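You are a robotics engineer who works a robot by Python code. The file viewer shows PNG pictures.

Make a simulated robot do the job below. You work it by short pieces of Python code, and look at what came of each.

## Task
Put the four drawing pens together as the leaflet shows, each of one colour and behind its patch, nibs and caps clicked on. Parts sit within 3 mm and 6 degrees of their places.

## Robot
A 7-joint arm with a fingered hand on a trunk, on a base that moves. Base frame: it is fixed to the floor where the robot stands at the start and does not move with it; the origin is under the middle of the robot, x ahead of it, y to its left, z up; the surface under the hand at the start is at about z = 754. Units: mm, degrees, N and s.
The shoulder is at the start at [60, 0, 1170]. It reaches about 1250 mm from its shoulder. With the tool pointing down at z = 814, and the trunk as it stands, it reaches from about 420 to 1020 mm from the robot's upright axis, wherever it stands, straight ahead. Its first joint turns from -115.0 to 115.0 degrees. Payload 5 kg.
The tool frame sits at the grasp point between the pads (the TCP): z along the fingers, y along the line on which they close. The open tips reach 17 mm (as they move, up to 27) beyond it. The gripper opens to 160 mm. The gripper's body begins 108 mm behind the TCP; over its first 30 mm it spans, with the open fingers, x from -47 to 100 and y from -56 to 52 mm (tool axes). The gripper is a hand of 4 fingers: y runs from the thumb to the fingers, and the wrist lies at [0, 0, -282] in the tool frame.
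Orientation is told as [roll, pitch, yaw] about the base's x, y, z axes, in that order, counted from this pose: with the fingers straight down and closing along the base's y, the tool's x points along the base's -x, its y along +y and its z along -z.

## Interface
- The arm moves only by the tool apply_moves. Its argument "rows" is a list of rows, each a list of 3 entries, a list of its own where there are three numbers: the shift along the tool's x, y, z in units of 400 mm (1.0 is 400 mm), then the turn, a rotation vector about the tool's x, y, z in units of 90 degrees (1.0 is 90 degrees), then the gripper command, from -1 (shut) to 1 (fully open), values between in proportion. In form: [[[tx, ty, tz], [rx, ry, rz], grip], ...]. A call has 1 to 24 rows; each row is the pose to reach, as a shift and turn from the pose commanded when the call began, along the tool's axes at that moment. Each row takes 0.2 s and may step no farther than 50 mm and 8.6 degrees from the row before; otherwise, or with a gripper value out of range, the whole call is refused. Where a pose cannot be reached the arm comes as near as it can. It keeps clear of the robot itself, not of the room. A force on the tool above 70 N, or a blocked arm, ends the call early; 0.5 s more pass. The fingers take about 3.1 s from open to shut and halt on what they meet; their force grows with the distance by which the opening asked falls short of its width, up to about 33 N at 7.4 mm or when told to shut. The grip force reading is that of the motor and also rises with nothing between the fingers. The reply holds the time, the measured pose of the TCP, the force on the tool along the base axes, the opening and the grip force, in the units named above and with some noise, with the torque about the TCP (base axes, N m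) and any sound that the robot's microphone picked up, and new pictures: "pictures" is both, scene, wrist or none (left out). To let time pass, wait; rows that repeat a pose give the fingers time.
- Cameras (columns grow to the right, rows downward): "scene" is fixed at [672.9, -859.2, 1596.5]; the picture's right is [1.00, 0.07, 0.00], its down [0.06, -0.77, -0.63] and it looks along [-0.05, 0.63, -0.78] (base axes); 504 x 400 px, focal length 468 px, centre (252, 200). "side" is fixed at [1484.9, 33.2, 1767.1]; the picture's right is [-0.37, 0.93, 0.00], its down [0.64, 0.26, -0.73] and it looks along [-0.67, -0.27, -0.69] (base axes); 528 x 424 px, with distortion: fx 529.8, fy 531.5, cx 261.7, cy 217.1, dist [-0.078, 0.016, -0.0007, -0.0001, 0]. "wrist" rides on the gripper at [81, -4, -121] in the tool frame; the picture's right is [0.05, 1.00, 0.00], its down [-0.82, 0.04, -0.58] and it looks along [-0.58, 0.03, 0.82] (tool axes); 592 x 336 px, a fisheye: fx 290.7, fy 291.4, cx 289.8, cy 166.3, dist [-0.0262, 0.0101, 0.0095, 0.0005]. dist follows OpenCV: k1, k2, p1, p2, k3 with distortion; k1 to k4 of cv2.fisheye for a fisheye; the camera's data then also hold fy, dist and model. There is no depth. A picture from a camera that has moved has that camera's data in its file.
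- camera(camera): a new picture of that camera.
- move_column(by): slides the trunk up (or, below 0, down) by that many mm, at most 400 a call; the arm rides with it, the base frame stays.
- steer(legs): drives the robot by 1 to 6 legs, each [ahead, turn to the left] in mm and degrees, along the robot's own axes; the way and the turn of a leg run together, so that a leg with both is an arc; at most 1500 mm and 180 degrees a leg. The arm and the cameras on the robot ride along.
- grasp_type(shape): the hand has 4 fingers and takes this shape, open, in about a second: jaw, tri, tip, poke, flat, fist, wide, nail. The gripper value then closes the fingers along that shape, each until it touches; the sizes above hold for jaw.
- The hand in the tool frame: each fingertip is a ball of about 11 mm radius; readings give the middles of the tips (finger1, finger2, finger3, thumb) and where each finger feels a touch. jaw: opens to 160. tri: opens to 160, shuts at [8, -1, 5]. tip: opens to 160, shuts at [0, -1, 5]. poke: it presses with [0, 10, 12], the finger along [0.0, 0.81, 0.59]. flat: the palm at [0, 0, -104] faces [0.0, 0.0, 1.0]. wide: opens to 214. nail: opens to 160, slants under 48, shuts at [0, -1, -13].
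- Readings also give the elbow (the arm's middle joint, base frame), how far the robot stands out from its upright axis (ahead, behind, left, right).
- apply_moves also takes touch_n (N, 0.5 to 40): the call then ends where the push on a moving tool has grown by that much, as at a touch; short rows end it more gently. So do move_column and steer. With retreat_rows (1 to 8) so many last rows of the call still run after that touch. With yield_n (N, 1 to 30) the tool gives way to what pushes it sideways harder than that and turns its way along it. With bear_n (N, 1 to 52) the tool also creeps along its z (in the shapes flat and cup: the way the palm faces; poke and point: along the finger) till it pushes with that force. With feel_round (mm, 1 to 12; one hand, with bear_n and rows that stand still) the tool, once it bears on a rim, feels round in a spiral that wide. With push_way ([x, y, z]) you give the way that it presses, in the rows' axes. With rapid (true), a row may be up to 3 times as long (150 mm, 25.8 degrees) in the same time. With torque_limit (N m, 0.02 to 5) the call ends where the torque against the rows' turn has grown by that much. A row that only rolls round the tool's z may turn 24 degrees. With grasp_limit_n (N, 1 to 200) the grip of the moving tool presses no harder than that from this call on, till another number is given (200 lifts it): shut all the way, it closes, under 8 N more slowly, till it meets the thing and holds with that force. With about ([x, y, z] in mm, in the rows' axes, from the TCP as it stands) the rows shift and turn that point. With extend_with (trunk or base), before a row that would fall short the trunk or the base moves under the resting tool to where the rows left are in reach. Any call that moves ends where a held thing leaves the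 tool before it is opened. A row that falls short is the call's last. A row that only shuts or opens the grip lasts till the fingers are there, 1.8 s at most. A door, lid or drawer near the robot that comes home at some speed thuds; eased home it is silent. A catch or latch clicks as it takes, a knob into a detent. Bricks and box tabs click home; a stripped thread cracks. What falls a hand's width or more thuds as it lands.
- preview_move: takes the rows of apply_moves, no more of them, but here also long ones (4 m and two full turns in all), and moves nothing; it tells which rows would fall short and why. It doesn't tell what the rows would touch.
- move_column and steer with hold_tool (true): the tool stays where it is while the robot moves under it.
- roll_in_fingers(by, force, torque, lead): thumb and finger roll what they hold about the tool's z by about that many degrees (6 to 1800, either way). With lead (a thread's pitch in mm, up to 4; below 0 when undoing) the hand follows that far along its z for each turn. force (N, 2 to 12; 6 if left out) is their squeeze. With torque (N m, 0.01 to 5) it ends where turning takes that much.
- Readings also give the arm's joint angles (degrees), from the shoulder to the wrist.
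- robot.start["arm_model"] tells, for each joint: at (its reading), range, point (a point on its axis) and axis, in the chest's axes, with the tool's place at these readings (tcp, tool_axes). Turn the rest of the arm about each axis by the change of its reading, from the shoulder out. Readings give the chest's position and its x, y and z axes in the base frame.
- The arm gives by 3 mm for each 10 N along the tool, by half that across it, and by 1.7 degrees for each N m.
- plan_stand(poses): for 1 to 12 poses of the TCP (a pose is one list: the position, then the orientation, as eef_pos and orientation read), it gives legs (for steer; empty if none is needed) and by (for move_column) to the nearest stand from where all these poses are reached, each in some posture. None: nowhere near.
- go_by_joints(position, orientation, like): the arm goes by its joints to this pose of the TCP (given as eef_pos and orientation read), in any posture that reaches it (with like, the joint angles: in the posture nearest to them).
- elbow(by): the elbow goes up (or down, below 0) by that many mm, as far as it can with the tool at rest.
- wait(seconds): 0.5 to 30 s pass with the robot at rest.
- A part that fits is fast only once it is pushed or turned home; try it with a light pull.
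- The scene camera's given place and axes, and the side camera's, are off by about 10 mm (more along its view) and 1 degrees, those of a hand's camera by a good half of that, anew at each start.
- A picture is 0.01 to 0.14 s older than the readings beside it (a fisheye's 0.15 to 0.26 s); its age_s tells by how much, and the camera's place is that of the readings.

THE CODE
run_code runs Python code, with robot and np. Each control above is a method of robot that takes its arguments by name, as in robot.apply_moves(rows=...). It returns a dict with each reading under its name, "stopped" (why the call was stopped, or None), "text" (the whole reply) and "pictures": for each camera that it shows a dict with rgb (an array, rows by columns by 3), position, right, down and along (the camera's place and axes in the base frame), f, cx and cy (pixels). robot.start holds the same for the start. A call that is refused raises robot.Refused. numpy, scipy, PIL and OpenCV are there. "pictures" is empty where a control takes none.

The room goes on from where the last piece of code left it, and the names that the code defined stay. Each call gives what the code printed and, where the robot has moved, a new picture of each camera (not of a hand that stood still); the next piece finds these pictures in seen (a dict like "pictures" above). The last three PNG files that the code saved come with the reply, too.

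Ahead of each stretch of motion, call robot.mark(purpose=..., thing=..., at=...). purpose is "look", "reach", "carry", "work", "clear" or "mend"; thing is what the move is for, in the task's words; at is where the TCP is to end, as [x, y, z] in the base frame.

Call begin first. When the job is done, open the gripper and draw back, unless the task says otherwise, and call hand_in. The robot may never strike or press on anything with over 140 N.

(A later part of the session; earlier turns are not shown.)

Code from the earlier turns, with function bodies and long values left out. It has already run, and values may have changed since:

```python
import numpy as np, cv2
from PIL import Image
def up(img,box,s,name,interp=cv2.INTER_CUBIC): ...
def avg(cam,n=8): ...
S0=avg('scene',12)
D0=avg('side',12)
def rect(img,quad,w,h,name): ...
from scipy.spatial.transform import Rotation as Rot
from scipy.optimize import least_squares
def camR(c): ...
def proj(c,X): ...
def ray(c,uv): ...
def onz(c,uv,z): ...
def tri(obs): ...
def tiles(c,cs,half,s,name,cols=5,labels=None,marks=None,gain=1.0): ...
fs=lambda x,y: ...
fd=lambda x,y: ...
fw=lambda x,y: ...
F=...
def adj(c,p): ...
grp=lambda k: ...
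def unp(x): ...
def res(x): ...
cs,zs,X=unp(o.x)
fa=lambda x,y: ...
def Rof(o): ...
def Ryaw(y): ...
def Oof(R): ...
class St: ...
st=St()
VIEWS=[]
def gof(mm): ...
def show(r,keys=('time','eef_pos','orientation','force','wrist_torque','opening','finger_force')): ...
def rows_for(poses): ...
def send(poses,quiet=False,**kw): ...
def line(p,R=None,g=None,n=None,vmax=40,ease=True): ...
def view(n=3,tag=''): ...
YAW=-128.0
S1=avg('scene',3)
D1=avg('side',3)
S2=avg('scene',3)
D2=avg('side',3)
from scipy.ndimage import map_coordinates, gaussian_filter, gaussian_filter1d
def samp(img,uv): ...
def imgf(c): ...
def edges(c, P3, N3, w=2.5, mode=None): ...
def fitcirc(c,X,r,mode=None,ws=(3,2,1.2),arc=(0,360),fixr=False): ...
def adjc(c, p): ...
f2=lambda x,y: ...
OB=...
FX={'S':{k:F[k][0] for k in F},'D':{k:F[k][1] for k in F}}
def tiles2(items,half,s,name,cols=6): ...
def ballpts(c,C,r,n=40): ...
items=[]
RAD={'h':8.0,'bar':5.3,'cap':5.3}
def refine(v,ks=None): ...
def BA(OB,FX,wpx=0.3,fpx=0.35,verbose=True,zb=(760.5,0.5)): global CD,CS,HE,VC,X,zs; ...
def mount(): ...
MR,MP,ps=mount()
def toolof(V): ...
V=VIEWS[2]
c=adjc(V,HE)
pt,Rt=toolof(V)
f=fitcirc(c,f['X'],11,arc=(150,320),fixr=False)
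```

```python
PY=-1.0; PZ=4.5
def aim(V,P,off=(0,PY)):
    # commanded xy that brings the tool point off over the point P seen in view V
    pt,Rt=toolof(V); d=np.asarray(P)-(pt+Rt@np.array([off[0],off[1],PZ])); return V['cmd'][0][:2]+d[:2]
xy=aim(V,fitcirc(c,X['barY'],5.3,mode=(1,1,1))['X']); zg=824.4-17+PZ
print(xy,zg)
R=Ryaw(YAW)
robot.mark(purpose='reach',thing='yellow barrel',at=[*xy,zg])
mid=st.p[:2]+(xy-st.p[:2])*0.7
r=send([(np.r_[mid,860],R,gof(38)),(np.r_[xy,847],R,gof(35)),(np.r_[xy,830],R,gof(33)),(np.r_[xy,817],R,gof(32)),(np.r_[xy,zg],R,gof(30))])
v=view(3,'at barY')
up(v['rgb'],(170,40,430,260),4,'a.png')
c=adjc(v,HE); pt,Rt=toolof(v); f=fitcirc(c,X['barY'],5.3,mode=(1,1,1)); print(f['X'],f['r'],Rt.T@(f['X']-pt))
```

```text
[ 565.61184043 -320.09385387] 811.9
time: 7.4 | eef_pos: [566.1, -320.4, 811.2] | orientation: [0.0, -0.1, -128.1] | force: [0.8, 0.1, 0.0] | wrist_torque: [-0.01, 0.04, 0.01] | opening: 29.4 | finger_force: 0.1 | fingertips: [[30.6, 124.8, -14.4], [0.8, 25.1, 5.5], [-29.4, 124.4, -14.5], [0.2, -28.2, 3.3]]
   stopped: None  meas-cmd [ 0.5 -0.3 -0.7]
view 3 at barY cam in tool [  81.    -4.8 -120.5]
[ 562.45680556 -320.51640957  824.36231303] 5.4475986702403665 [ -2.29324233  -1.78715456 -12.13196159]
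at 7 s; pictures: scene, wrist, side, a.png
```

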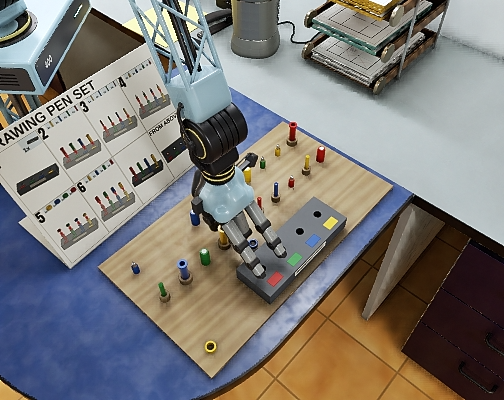

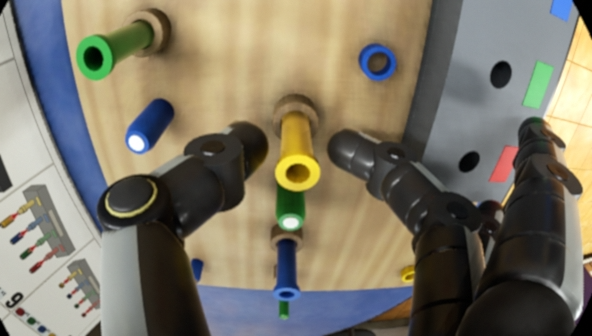

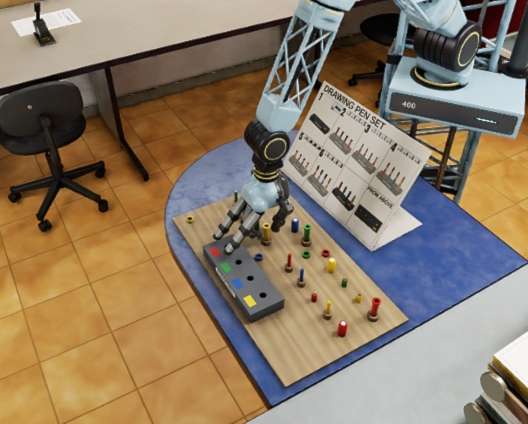

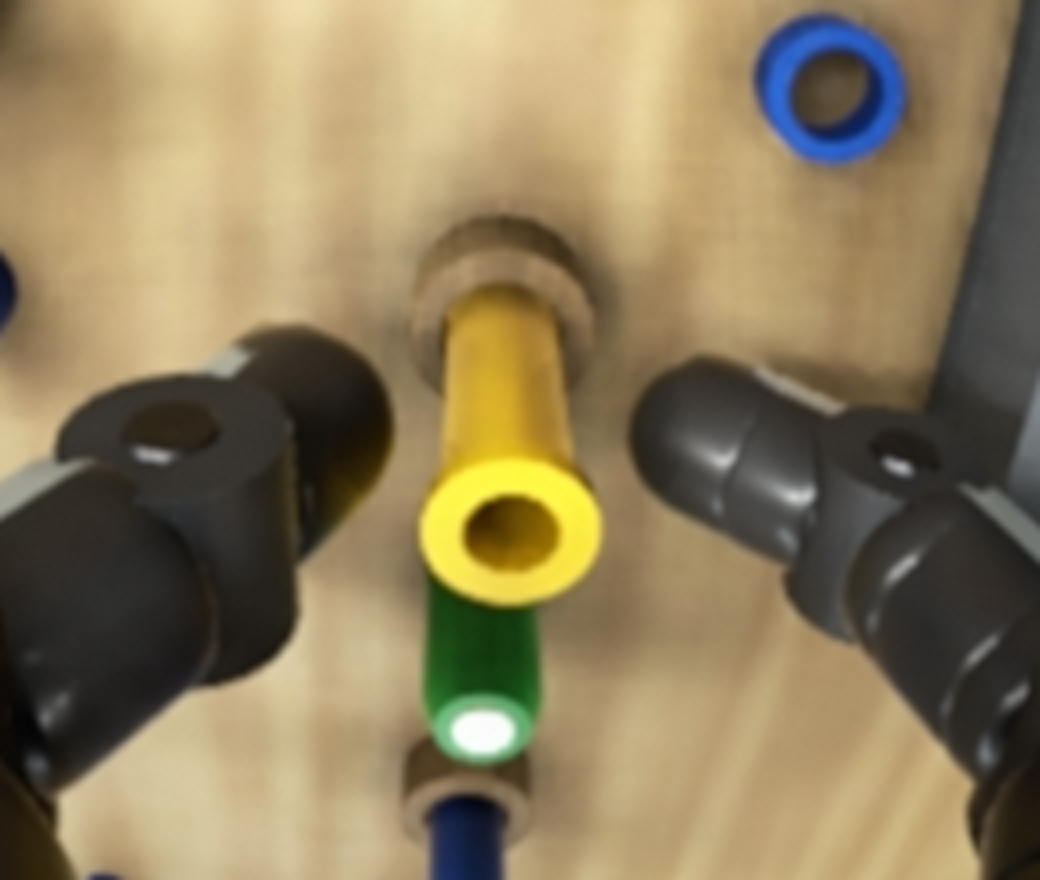

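```python
GONE=set()
def observe(v,verbose=True,skip=()):
    c=adjc(VIEWS[v],HE); o={}
    for k in X:
        t='h' if k[0]=='h' else k[:3]
        if t not in RAD or k in GONE or k in skip or k=='capY': continue
        uv=proj(c,X[k])[0]
        if not(8<uv[0]<584 and 8<uv[1]<328): continue
        f=fitcirc(c,X[k],RAD[t],mode=(-1,-1,-1) if t=='cap' else (1,1,1),ws=(3.5,1.5,1.0))
        if f is not None and abs(f['r']-RAD[t])<0.55 and f['rms']<0.13 and f['n']>=44 and np.linalg.norm(f['X']-X[k])<3:
            o[k]=tuple(f['uv'])
            if verbose: print('  ',k,(f['X']-X[k])[:2].round(2),round(f['r'],2),round(f['rms'],2))
    if o: OB[v]=o
    return o
print(pt, pt-v['cmd'][0]); observe(3); BA(OB,FX)
for i in (2,3):
    V=VIEWS[i]; c=adjc(V,HE); pt,Rt=toolof(V); f=fitcirc(c,X['barY'],5.3,mode=(1,1,1)); print(f['X'],f['r'],Rt.T@(f['X']-pt),pt-V['cmd'][0])
print(X['barY'])
items=[]; c=adjc(V,HE)
for j,rr in ((3,13),(1,11)):
    C=pt+Rt@np.array(V['tips'][j]); items.append((c,proj(c,C)[0],f'tip{j}',ballpts(c,C,rr)))
tiles2(items,40,7,'a.png',3)
```

```text
[ 565.26784269 -319.82832534  812.22715814] [-0.34399774  0.26552853  0.32715814]
   hR [-0.12 -0.13] 8.09 0.09
   hG [-0.08 -0.27] 8.21 0.04
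   barG [-0.65 -0.33] 5.47 0.04
   barY [-0.32 -0.49] 5.45 0.11
   capB [-0.79 -0.41] 5.27 0.05
HE [-6.63  1.29  4.76 -0.59  0.33  0.14] sd [0.67 0.87 1.02 0.12 0.17 0.21] S [ 3.97 -4.4   3.62 -0.51  0.86  0.11] D [-2.75 -0.16 -0.77 -0.24  0.5  -0.3 ]
{'bar': 824.4, 'brd': 760.5, 'cap': 802.4, 'hol': 798.5, 'nib': 795.6, 'ref': 817.5, 'rin': 770.3}
view corr [[-0.18 -0.21 -0.05 -0.06  0.06 -0.05]
 [ 0.74  0.09  0.16 -0.01 -0.12  0.21]
 [-0.5  -0.01 -0.04 -0.    0.05 -0.01]
 [ 0.09  0.13 -0.08 -0.01 -0.03 -0.04]]
rms px [0.16, 0.2, 0.09, 0.17, 0.07, 0.06]
[ 563.27508549 -319.92313176  824.38403879] 5.298024452661488 [ 0.36985782  9.67449734 43.34064898] [-1.54781432 -0.73652543 -0.27303452]
[ 562.49585378 -320.13733993  824.38403879] 5.433002389707521 [ -1.97077763  -1.99016387 -12.15419446] [-0.34399774  0.26552853  0.32715814]
[ 562.61457295 -319.91839151  824.38403879]
at 7 s; pictures: a.png
```

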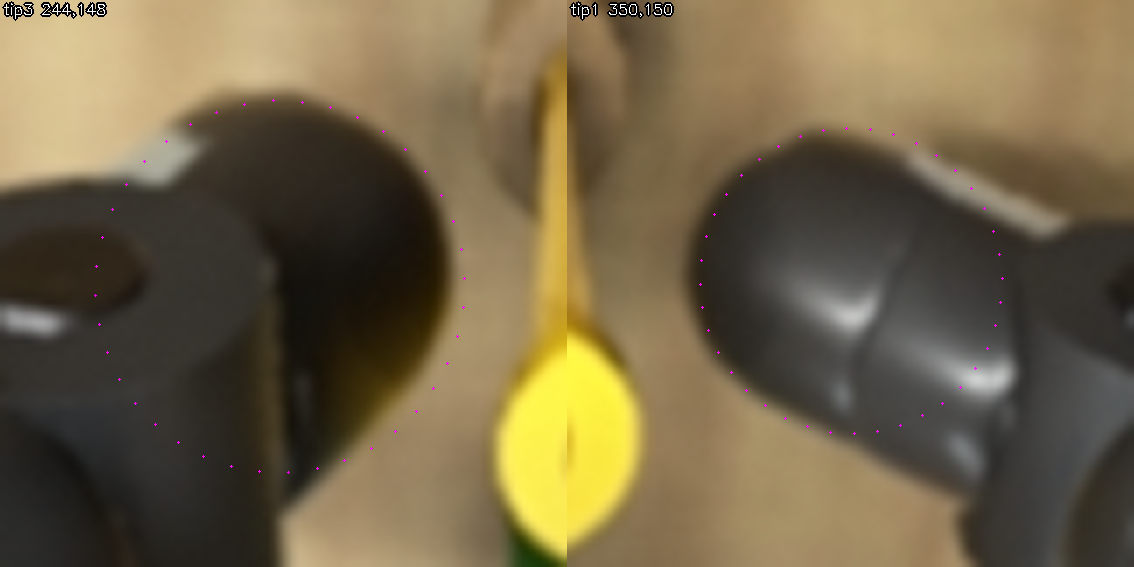

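```python
PY=-1.3
xy=aim(V,f['X']); print(xy-st.p[:2])
r=send([(np.r_[xy,zg],R,gof(22)),(np.r_[xy,zg],R,-1)],grasp_limit_n=12)
print(r['text'])
v=view(3,'grip barY')
up(v['rgb'],(170,40,430,260),4,'a.png')
c=adjc(v,HE); pt,Rt=toolof(v); f=fitcirc(c,X['barY'],5.3,mode=(1,1,1)); print(f['X'],f['r'],Rt.T@(f['X']-pt))
```

```text
[-1.98103943 -0.9200239 ]
time: 9.3 | eef_pos: [563.2, -321.0, 811.8] | orientation: [0.0, -0.1, -128.1] | force: [-0.2, 0.6, 0.2] | wrist_torque: [0.0, 0.0, -0.03] | opening: 12.0 | finger_force: 12.3 | fingertips: [[29.4, 108.5, -2.2], [-0.4, 15.6, 5.5], [-30.3, 107.5, -1.1], [0.3, -16.7, 3.6]] | touch: [-, [-0.3, 8.3, 5.2], -, [-0.2, -7.3, 4.6]]
   stopped: None  meas-cmd [-0.4  0.  -0.1]
time: 9.3
eef_pos: [563.2, -321.0, 811.8]
orientation: [0.0, -0.1, -128.1]
force: [-0.2, 0.6, 0.2]
wrist_torque: [0.0, 0.0, -0.03]
opening: 12.0
finger_force: 12.3
shape: tip
fingertips: [[29.4, 108.5, -2.2], [-0.4, 15.6, 5.5], [-30.3, 107.5, -1.1], [0.3, -16.7, 3.6]]
touch: [-, [-0.3, 8.3, 5.2], -, [-0.2, -7.3, 4.6]]
joint angles: [27.6, 44.0, -6.0, 113.1, 10.3, 23.3, -3.3]
elbow: [392.2, -179.8, 1500.6]
joints allow a turn about the tool's z of: [220.0, -230.0]
trunk travel left (down, up): [-525.0, 465.0]
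robot x, y, heading: [0.1, 1.3, -0.1]
stands out: [685.0, 310.0, 350.0, 428.0]
chest position: [0.4, -0.6, 1169.9]
chest axes: [[1.0, 0.0, -0.0001], [0.0, 1.0, 0.0001], [0.0001, -0.0001, 1.0]]
view 4 grip barY cam in tool [  79.5   -3.9 -119.5]
[ 562.91693057 -322.65707199  824.38403879] 5.5039613088212995 [  0.05116522   0.99694596 -12.60444323]
at 9 s; pictures: scene, wrist, side, a.png
```

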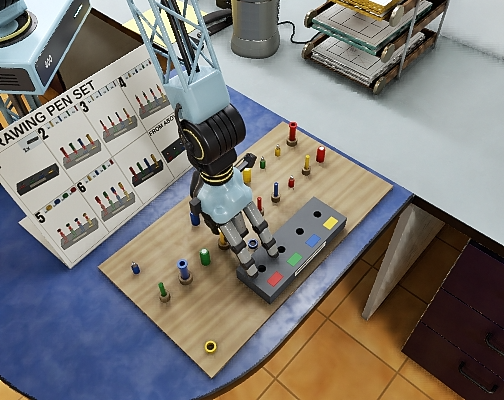

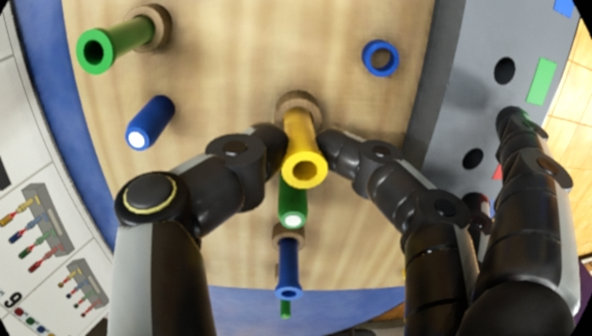

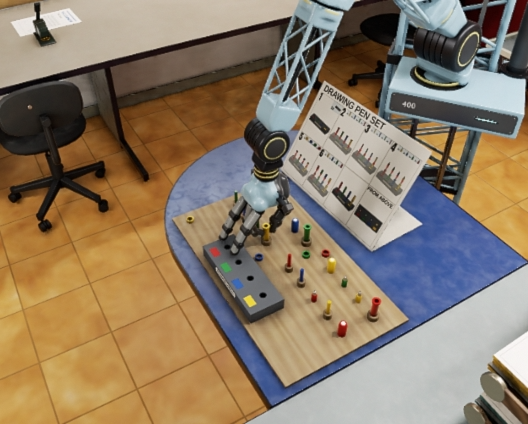

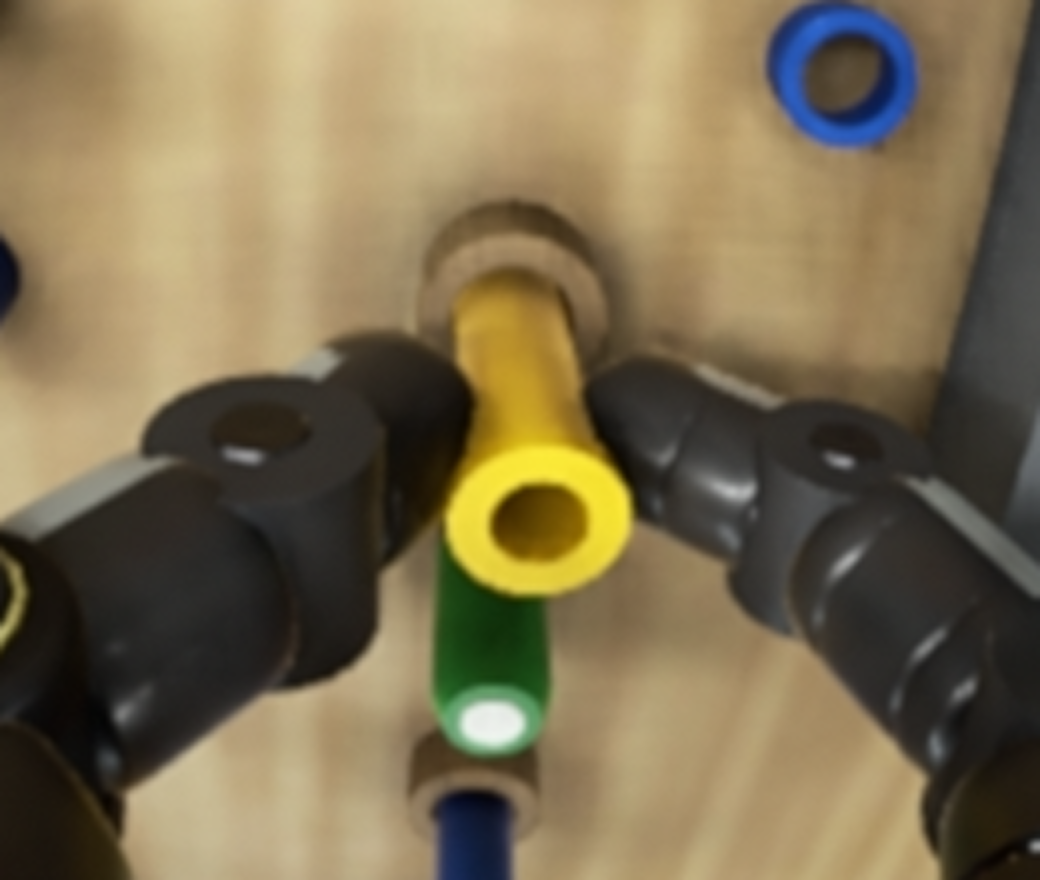

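```python
GONE.add('barY'); observe(4)
def spline(ways,vmax=38,Rs=None,g=None,v0=12,v1=10):
    # smooth path through rounded corners; ways = list of xyz after the present commanded place
    pts=[st.p]+[np.asarray(w,float) for w in ways]; Q=[pts[0]]
    for i in range(1,len(pts)-1):
        a,b,c=pts[i-1],pts[i],pts[i+1]; rr=min(22,0.45*np.linalg.norm(b-a),0.45*np.linalg.norm(c-b))
        p0=b+(a-b)/np.linalg.norm(a-b)*rr; p1=b+(c-b)/np.linalg.norm(c-b)*rr
        for t in np.linspace(0,1,9): Q.append((1-t)**2*p0+2*t*(1-t)*b+t*t*p1)
    Q.append(pts[-1]); Q=np.array(Q); s=np.r_[0,np.cumsum(np.linalg.norm(np.diff(Q,axis=0),axis=1))]
    return Q,s
def travel(ways,R=None,g=None,vmax=40,zfree=None,v0=12,v1=8):
    Q,s=spline(ways); L=s[-1]; R=st.R if R is None else R; g=st.g if g is None else g
    w=Rot.from_matrix(st.R.T@R).as_rotvec(); A=np.degrees(np.linalg.norm(w))
    at=lambda u:np.array([np.interp(u,s,Q[:,k]) for k in range(3)])
    for n in range(2,25):
        i=np.arange(n); v=np.minimum(np.minimum(v0+13*i,v1+13*(n-1-i)),vmax).astype(float)
        if v.sum()<L: continue
        u=np.cumsum(v)*L/v.sum(); P=[at(a) for a in u]
        # turn only once clear of the start and before the last stretch
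        zf=zfree if zfree is not None else (0,0)
        m=np.array([1.0 if (a0>=zf[0]-1e-6 and a1<=L-zf[1]+1e-6) else 0 for a0,a1 in zip(np.r_[0,u[:-1]],u)])
        if A<1e-3: f=np.ones(n); break
        if m.sum()*8.4>=A: f=np.cumsum(m)/m.sum(); break
    else: raise ValueError('too long for one call')
    fg=np.clip((u-zf[0])/max(1e-6,L-zf[0]-zf[1]),0,1)
    return [(P[k],st.R@Rot.from_rotvec(w*f[k]).as_matrix(),st.g+(g-st.g)*fg[k]) for k in range(n)]
h=X['hY']; robot.mark(purpose='carry',thing='yellow barrel',at=[h[0],h[1],825])
ps=travel([[*st.p[:2],878],[h[0],h[1],885],[h[0],h[1],864]]); print([p[0].round(0).tolist() for p in ps])
r=send(ps)
v=view(4,'hover barY')
up(v['rgb'],(200,30,400,230),5,'a.png')
```

```text
hR [-0.41 -1.15] 8.12 0.07
   hG [-0.28 -1.24] 8.21 0.06
   barG [-0.88 -0.87] 5.48 0.07
   barB [-0.62 -0.92] 5.05 0.08
   capB [-1.17 -1.03] 5.16 0.07
[[564.0, -321.0, 823.0], [564.0, -321.0, 847.0], [576.0, -317.0, 877.0], [611.0, -304.0, 880.0], [646.0, -292.0, 881.0], [682.0, -279.0, 882.0], [717.0, -266.0, 884.0], [747.0, -256.0, 885.0], [757.0, -252.0, 872.0], [757.0, -252.0, 864.0]]
time: 11.8 | eef_pos: [756.9, -251.4, 864.2] | orientation: [-0.1, -0.2, -128.1] | force: [-1.0, -0.3, 0.5] | wrist_torque: [0.03, -0.01, -0.04] | opening: 12.0 | finger_force: 12.1 | fingertips: [[30.4, 99.3, 2.5], [-0.4, 15.6, 5.5], [-29.9, 95.8, 5.2], [0.3, -16.7, 3.6]] | touch: [-, [-0.2, 7.5, 5.1], -, [1.0, -6.9, 3.9]]
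   stopped: None  meas-cmd [0.2 0.9 0.2]
view 5 hover barY cam in tool [  80.4   -3.2 -120.7]
at 12 s; pictures: scene, wrist, side, a.png
```

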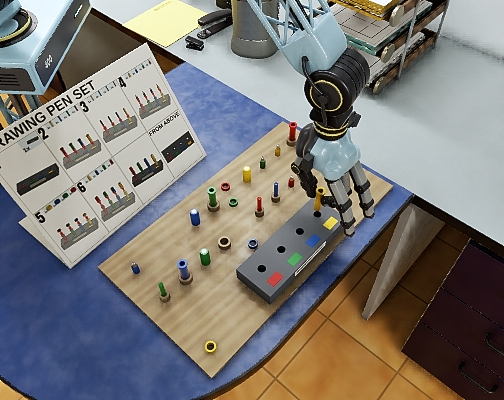

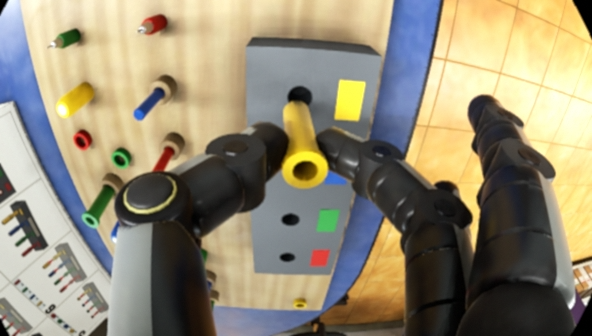

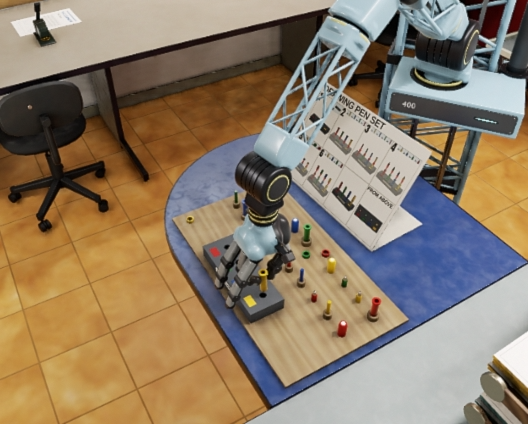

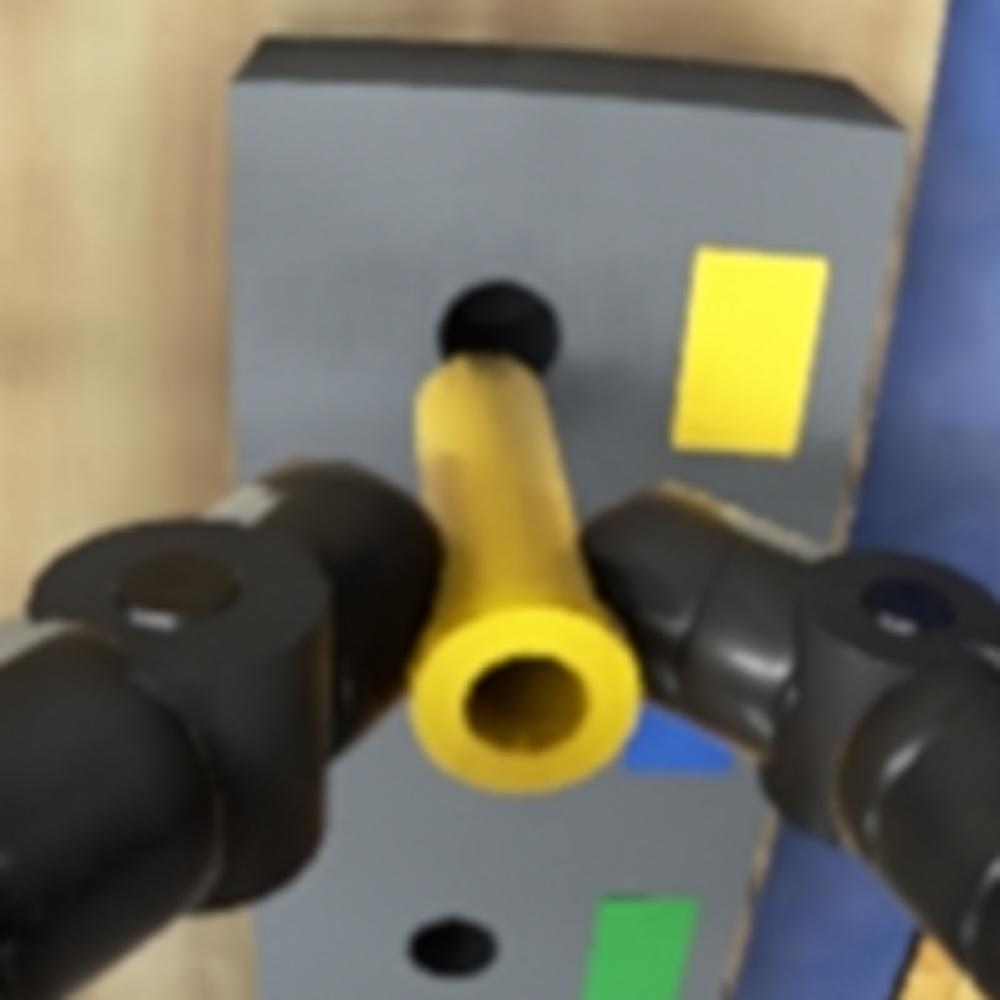

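```python
def frame(tx,ty):
    a=np.array([np.tan(np.radians(tx)),np.tan(np.radians(ty)),1.0]); a/=np.linalg.norm(a)   # axis, pointing up, base frame
    e1=np.cross([0,1,0],a); e1/=np.linalg.norm(e1); return e1,np.cross(a,e1),a
def contour(c,T,tx,ty,el,dr=0):
    # T top centre; el=('c',depth,r,(a0,a1),mode): angles from the side facing the camera; ('s',d0,d1,r,side,mode)
    e1,e2,a=frame(tx,ty); 
    if el[0]=='c':
        C=T-a*el[1]; w=c['position']-C; w-=a*(w@a); w/=np.linalg.norm(w); b=np.cross(a,w)
        n=max(6,int((el[3][1]-el[3][0])/9)); t=np.radians(np.linspace(*el[3],n)); U=np.outer(np.cos(t),w)+np.outer(np.sin(t),b)
        return C+(el[2]+dr)*U,U
    w=c['position']-T; w-=a*(w@a); L=np.linalg.norm(w); w/=L; b=np.cross(a,w); rr=el[3]+dr; k=rr/L
    U=w*k+el[4]*b*np.sqrt(1-k*k); d=np.linspace(el[1],el[2],max(6,int(el[2]-el[1])))
    return T-np.outer(d,a)+rr*U,np.tile(U,(len(d),1))
def fitpart(c,T,els,tilt=(0,0),ws=(4,2.5,1.5,1.2),sz=0.05,st_=5.0,sr=0.3,extra=None):
    # els: list of (group, element); groups share a radius correction
    G=sorted(set(g for g,e in els)); x=np.r_[T,tilt,np.zeros(len(G))].astype(float); z0=T[2]
    for w in ws:
        E=[]
        for g,el in els:
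            P3,U=contour(c,x[:3],x[3],x[4],el,x[5+G.index(g)]); e,s=edges(c,P3,U,w,el[-1]); E.append((e,(s>2.0).astype(float)))
        def res(x,prior=True):
            o=[]
            for (g,el),(e,ok) in zip(els,E):
                P3,U=contour(c,x[:3],x[3],x[4],el,x[5+G.index(g)]); uv=proj(c,P3); Tn=np.gradient(uv,axis=0); n=np.stack([Tn[:,1],-Tn[:,0]],1); n/=np.linalg.norm(n,axis=1)[:,None]
                o.append(((uv-e)*n).sum(1)*ok)
            if not prior: return o
            return np.concatenate(o+[[(x[2]-z0)/sz*0.3,(x[3]-tilt[0])/st_*0.3,(x[4]-tilt[1])/st_*0.3],x[5:]/sr*0.3])
        x=least_squares(res,x,loss='cauchy',f_scale=0.35).x
    e1,e2,a=frame(x[3],x[4])
    return dict(T=x[:3],tilt=x[3:5],a=a,dr={g:round(float(d),2) for g,d in zip(G,x[5:])},e=np.vstack([e[ok>0] for e,ok in E]),
       m=np.vstack([proj(c,contour(c,x[:3],x[3],x[4],el,x[5+G.index(g)])[0]) for g,el in els]),rms=[round(float(np.median(np.abs(o))),2) for o in res(x,False)])
def showfit(c,f,name='a.png',half=60,s=6,more=None):
    m=f['m'] if more is None else np.vstack([f['m'],more]); e=f['e'] if more is None else np.vstack([f['e'],more]); cen=(m.min(0)+m.max(0))/2
    tiles2([(c,cen,'edges',e),(c,cen,'model',m)],half,s,name)
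V=v; c=adjc(V,HE); pt,Rt=toolof(V)
fh=fitcirc(c,X['hY'],8.15,mode=(1,1,1),arc=(52-105,52+105),fixr=True); print('hole',fh['X'],fh['r'],Rt.T@(fh['X']-pt))
for k in ('hG','hR'): f=fitcirc(c,X[k],8.0,mode=(1,1,1)); print(k,f['X']-X[k],f['r'])
BAR=[('bore',('c',0,5.4,(0,351),(1,1,1))),('fl',('c',0,10.2,(95,265),None)),('b',('s',32,58,7.5,1,None)),('b',('s',32,58,7.5,-1,None)),('bot',('c',64,6.8,(-45,45),(-1,-1,0)))]
f=fitpart(c,pt+Rt@np.array([0,1,-12.5]),BAR)
print('top',Rt.T@(f['T']-pt),'bottom',Rt.T@(f['T']-64*f['a']-pt),f['tilt'],f['dr'],f['rms'])
showfit(c,f,more=fh['e'])
```

```text
hole [ 759.52712651 -251.01045692  798.49261975] 8.151124188478994 [ 2.52160036  1.31504914 66.75273037]
hG [4.04445519 3.22123387 0.        ] 7.790471818658881
hR [4.63240463 4.10692674 0.        ] 7.590876495158905
top [ -0.08217011   1.20439277 -12.49883343] bottom [-0.07269529 -1.71574827 51.43451222] [ 2.18454489 -1.58665502] {'b': 0.68, 'bore': 0.12, 'bot': -0.13, 'fl': 0.05} [0.1, 0.09, 0.15, 0.05, 0.33]
at 12 s; pictures: a.png
```

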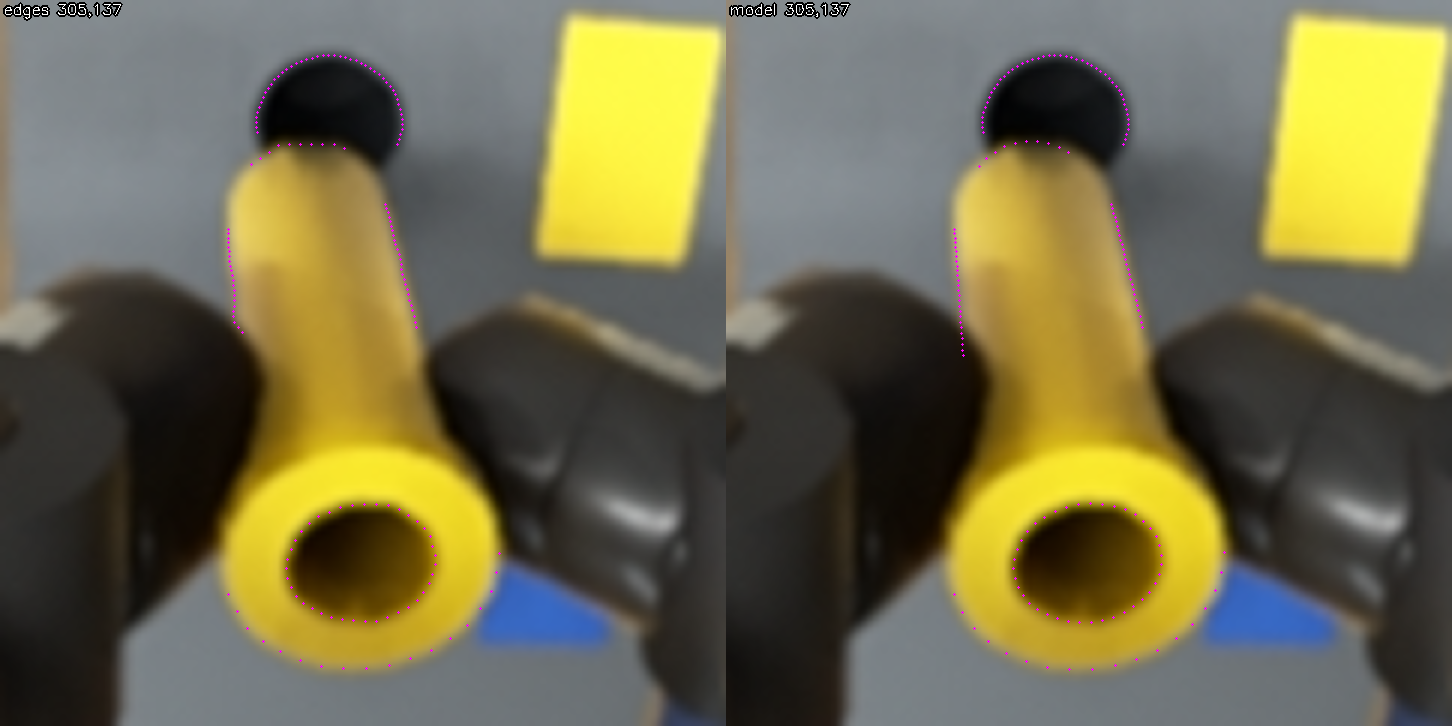

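```python
Sn=avg('scene',3); Dn=avg('side',3)
for nm,(a,b,p) in {'S':(S0,Sn,CS),'D':(D0,Dn,CD)}.items():
    for k in ('hR','hG'):
        fa_=fitcirc(adj(a,p),X[k],8,mode=(1,1,1),ws=(1.5,1,1)); fb_=fitcirc(adj(b,p),X[k],8,mode=(1,1,1),ws=(1.5,1,1))
        print(nm,k,(fa_['X']-X[k]).round(2),(fb_['X']-X[k]).round(2))
c=adjc(V,HE)
mk=np.vstack([proj(c,X[k]) for k in X])
tiles2([(c,(200,160),'map',mk)],170,4,'a.png')
print(V['position'],V['eef'],V['ori'],Oof(toolof(V)[1]))
```

```text
S hR [0.04 0.02 0.  ] [0.04 0.01 0.  ]
S hG [-0.26  0.1   0.  ] [-0.27  0.12  0.  ]
D hR [-0.35 -0.31  0.  ] [-0.47 -0.41  0.  ]
D hG [-0. -0.  0.] [-1.41  2.63  0.  ]
[ 804.4 -185.9  984.6] [ 756.9 -251.4  864.2] [-1.000e-01 -2.000e-01 -1.281e+02] [-8.20910042e-02 -1.07041659e-01 -1.28075963e+02]
at 12 s; pictures: a.png
```

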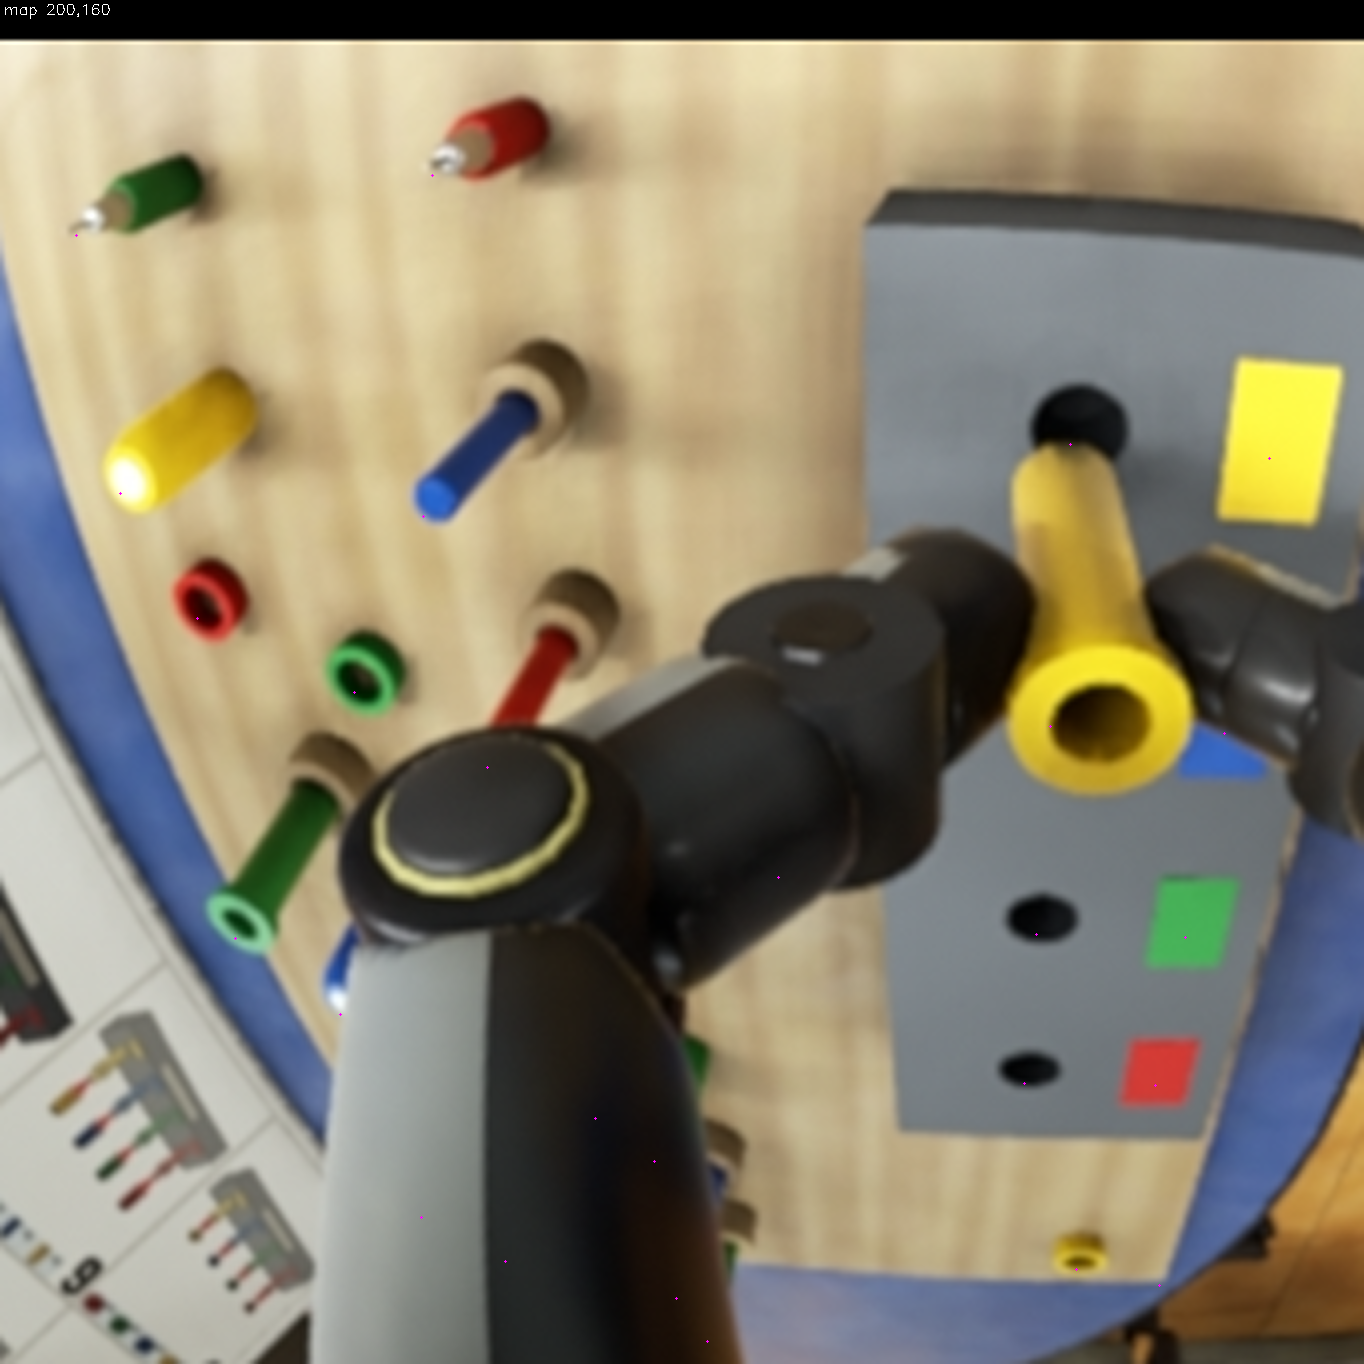

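```python
print(V['age_s'])
r=robot.wait(seconds=0.5); st.r=r; show(r)
V=view(4,'hover barY settled'); print(V['age_s']); c=adjc(V,HE); pt,Rt=toolof(V); print(pt-st.p)
fh=fitcirc(c,X['hY'],8.15,mode=(1,1,1),arc=(52-105,52+105),fixr=True); print('hole',fh['X']-X['hY'],fh['r'],Rt.T@(fh['X']-pt))
for k in ('hG','hR'): f=fitcirc(c,X[k],8.0,mode=(1,1,1)); print(k,f['X']-X[k],f['r'])
BAR=[('bore',('c',0,5.5,(0,351),(1,1,1))),('fl',('c',0,10.2,(95,265),None)),('b',('s',38,58,8.1,1,None)),('b',('s',38,58,8.1,-1,None)),('bot',('c',64,6.8,(-45,45),(-1,-1,0)))]
f=fitpart(c,pt+Rt@np.array([0,1,-12.5]),BAR)
print('top',Rt.T@(f['T']-pt),'bottom',Rt.T@(f['T']-64*f['a']-pt),f['tilt'],f['dr'],f['rms'])
showfit(c,f,more=fh['e'])
```

```text
0.25
time: 12.3 | eef_pos: [756.8, -251.5, 864.5] | orientation: [0.0, -0.1, -128.1] | force: [0.2, -0.2, 0.2] | mean force: [0.16, 0.12, 0.1] | wrist_torque: [0.01, 0.0, -0.02] | opening: 12.0 | finger_force: 11.7 | fingertips: [[30.4, 99.3, 2.5], [-0.4, 15.6, 5.5], [-29.9, 95.8, 5.2], [0.3, -16.7, 3.6]] | touch: [-, [0.4, 8.2, 5.1], -, [0.6, -8.0, 4.1]]
view 6 hover barY settled cam in tool [  80.5   -3.3 -120.5]
0.26
[0.17839122 0.03603653 1.48529992]
hole [1.83530466 0.23707667 0.        ] 8.15150786013998 [ 1.24575665  1.17995    66.99149785]
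hG [1.67280108 0.56064891 0.        ] 7.880505416143791
hR [1.7035279  0.42953128 0.        ] 7.68506626177457
top [ -0.08438924   1.206994   -12.49854309] bottom [-4.35874195e-02 -1.73721704e+00  5.14336863e+01] [ 2.08835799 -1.61027257] {'b': 0.1, 'bore': 0.01, 'bot': -0.1, 'fl': 0.07} [0.09, 0.08, 0.16, 0.07, 0.24]
at 12 s; pictures: scene, wrist, side, a.png
```

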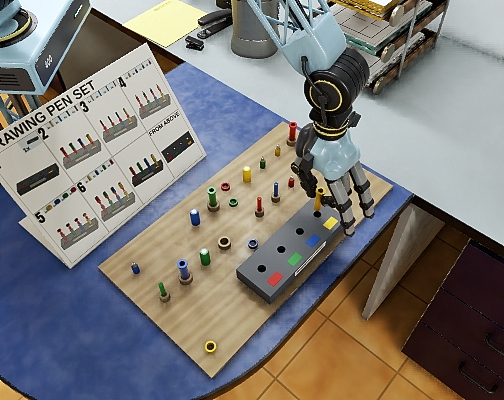

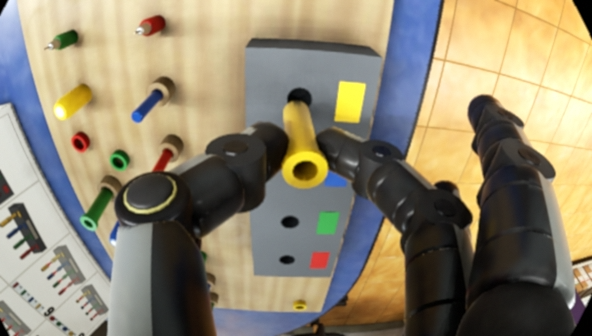

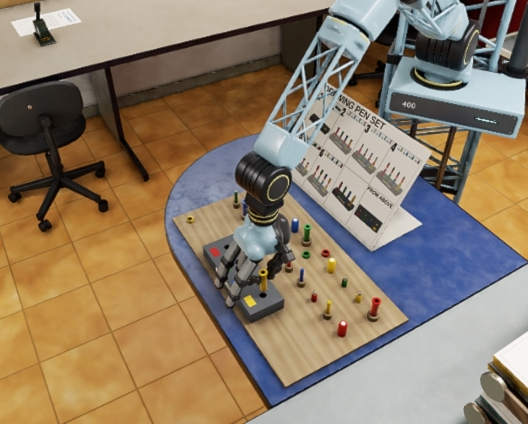

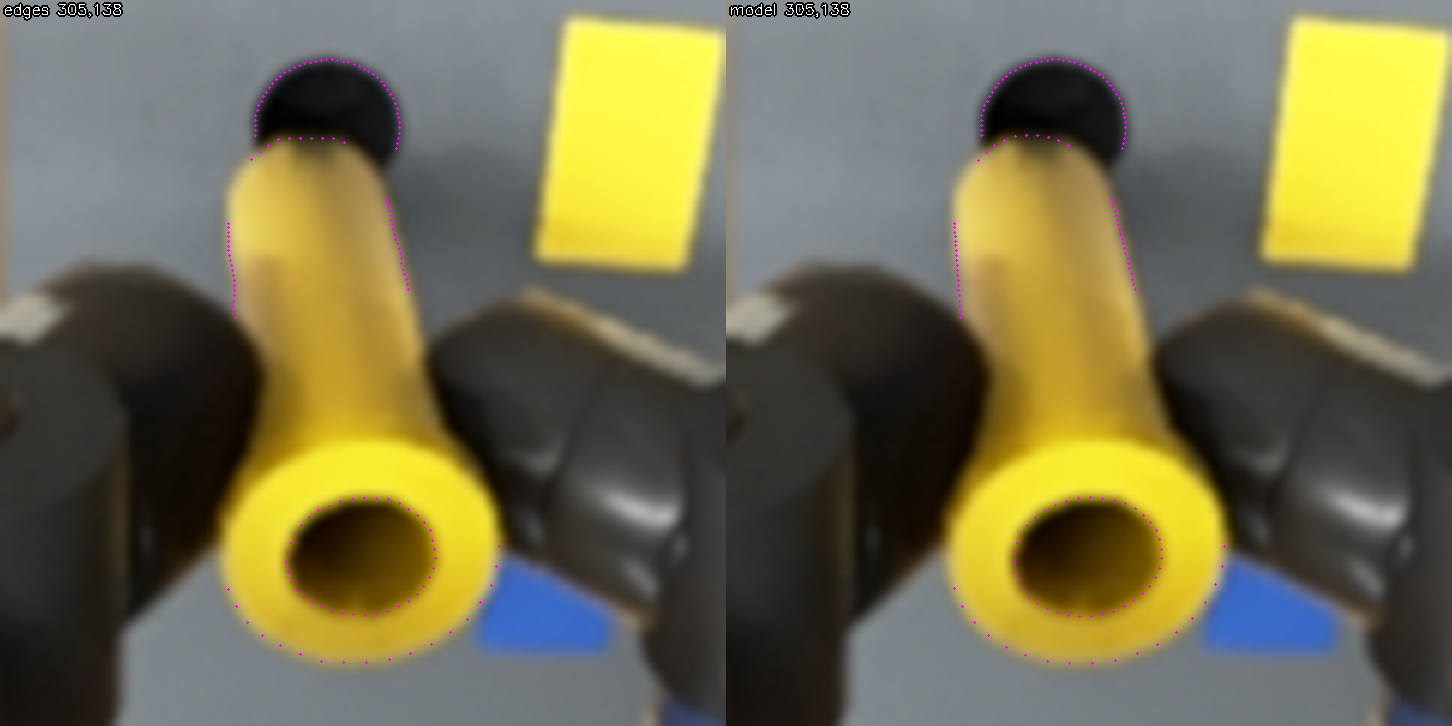

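```python
def rfix(a,to=(0,0,1)):
    w=np.cross(a,to); s=np.linalg.norm(w)
    return Rot.from_rotvec(w/s*np.arcsin(s)).as_matrix() if s>1e-9 else np.eye(3)
def align(V,a,B,H,k=1.0):
    # a: part's axis, B: its foot, H: the target, all as seen in view V. Gives commanded R, xy and the commanded z at which B is level with H
    pt,Rt=toolof(V); Rf=Rot.from_rotvec(k*Rot.from_matrix(rfix(a)).as_rotvec()).as_matrix(); p0,Rc=V['cmd']
    p=p0+(H-pt)-Rf@(B-pt); return Rf@Rc,p[:2],p[2]
Rn,xy,z0=align(V,f['a'],f['T']-64*f['a'],fh['X']); print(Oof(Rn),xy,z0)
r=send([(np.r_[xy,z0+8],Rn,-1)]+[(np.r_[xy,z],Rn,-1) for z in np.arange(z0+3,816.9,-5)],touch_n=4)
print('depth',z0-r['eef_pos'][2])
```

```text
[ 2.63615985e+00  1.70268939e-02 -1.27999608e+02] [ 757.93597353 -251.66671902] 848.4664321342397
time: 14.4 | eef_pos: [758.2, -250.2, 820.0] | orientation: [2.8, 0.1, -128.2] | force: [-0.3, 0.1, -0.4] | wrist_torque: [0.0, 0.02, 0.02] | opening: 12.0 | finger_force: 12.1 | fingertips: [[30.4, 99.3, 2.5], [-0.4, 15.6, 5.5], [-29.9, 95.8, 5.2], [0.3, -16.7, 3.6]] | touch: [-, [-0.8, 8.5, 5.1], -, [-0.4, -6.8, 4.4]]
   stopped: None  meas-cmd [ 0.3  1.5 -1.5]
depth 28.466432134239653
at 14 s; pictures: scene, wrist, side
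```

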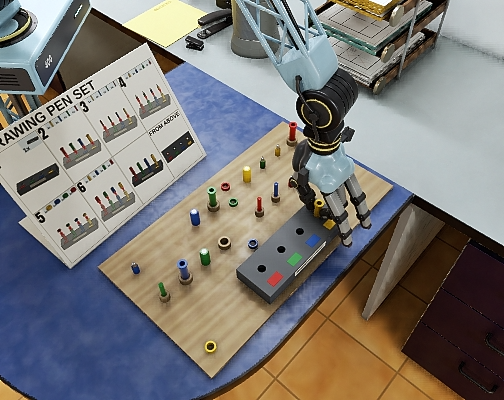

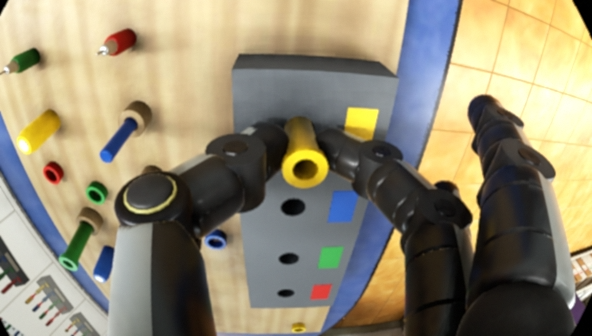

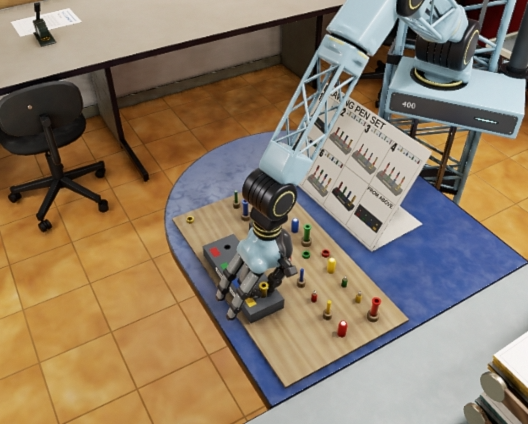

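```python
r=send([(np.r_[xy,z],Rn,-1) for z in (819.5,818,816.5)],touch_n=3)
print('depth',z0-r['eef_pos'][2])
```

```text
time: 15.5 | eef_pos: [759.4, -251.4, 819.4] | orientation: [2.8, 0.1, -128.2] | force: [-1.0, 0.0, 0.6] | wrist_torque: [-0.01, 0.01, 0.01] | opening: 12.0 | finger_force: 12.2 | fingertips: [[30.4, 99.3, 2.5], [-0.4, 15.6, 5.5], [-29.9, 95.8, 5.2], [0.3, -16.7, 3.6]] | touch: [-, [-0.3, 8.2, 5.4], -, [0.1, -6.8, 3.9]] | stopped in row 3: the force on the tool changed by as much as was asked; the commanded pose now lies on the row's line, as far along as the tool got
   stopped: stopped in row 3: the force on the tool changed by as much as was asked; the commanded pose now lies on the row's line, as far along as the tool got  meas-cmd [1.5 0.3 2.9]
depth 29.066432134239676
at 16 s; pictures: scene, wrist, side
```

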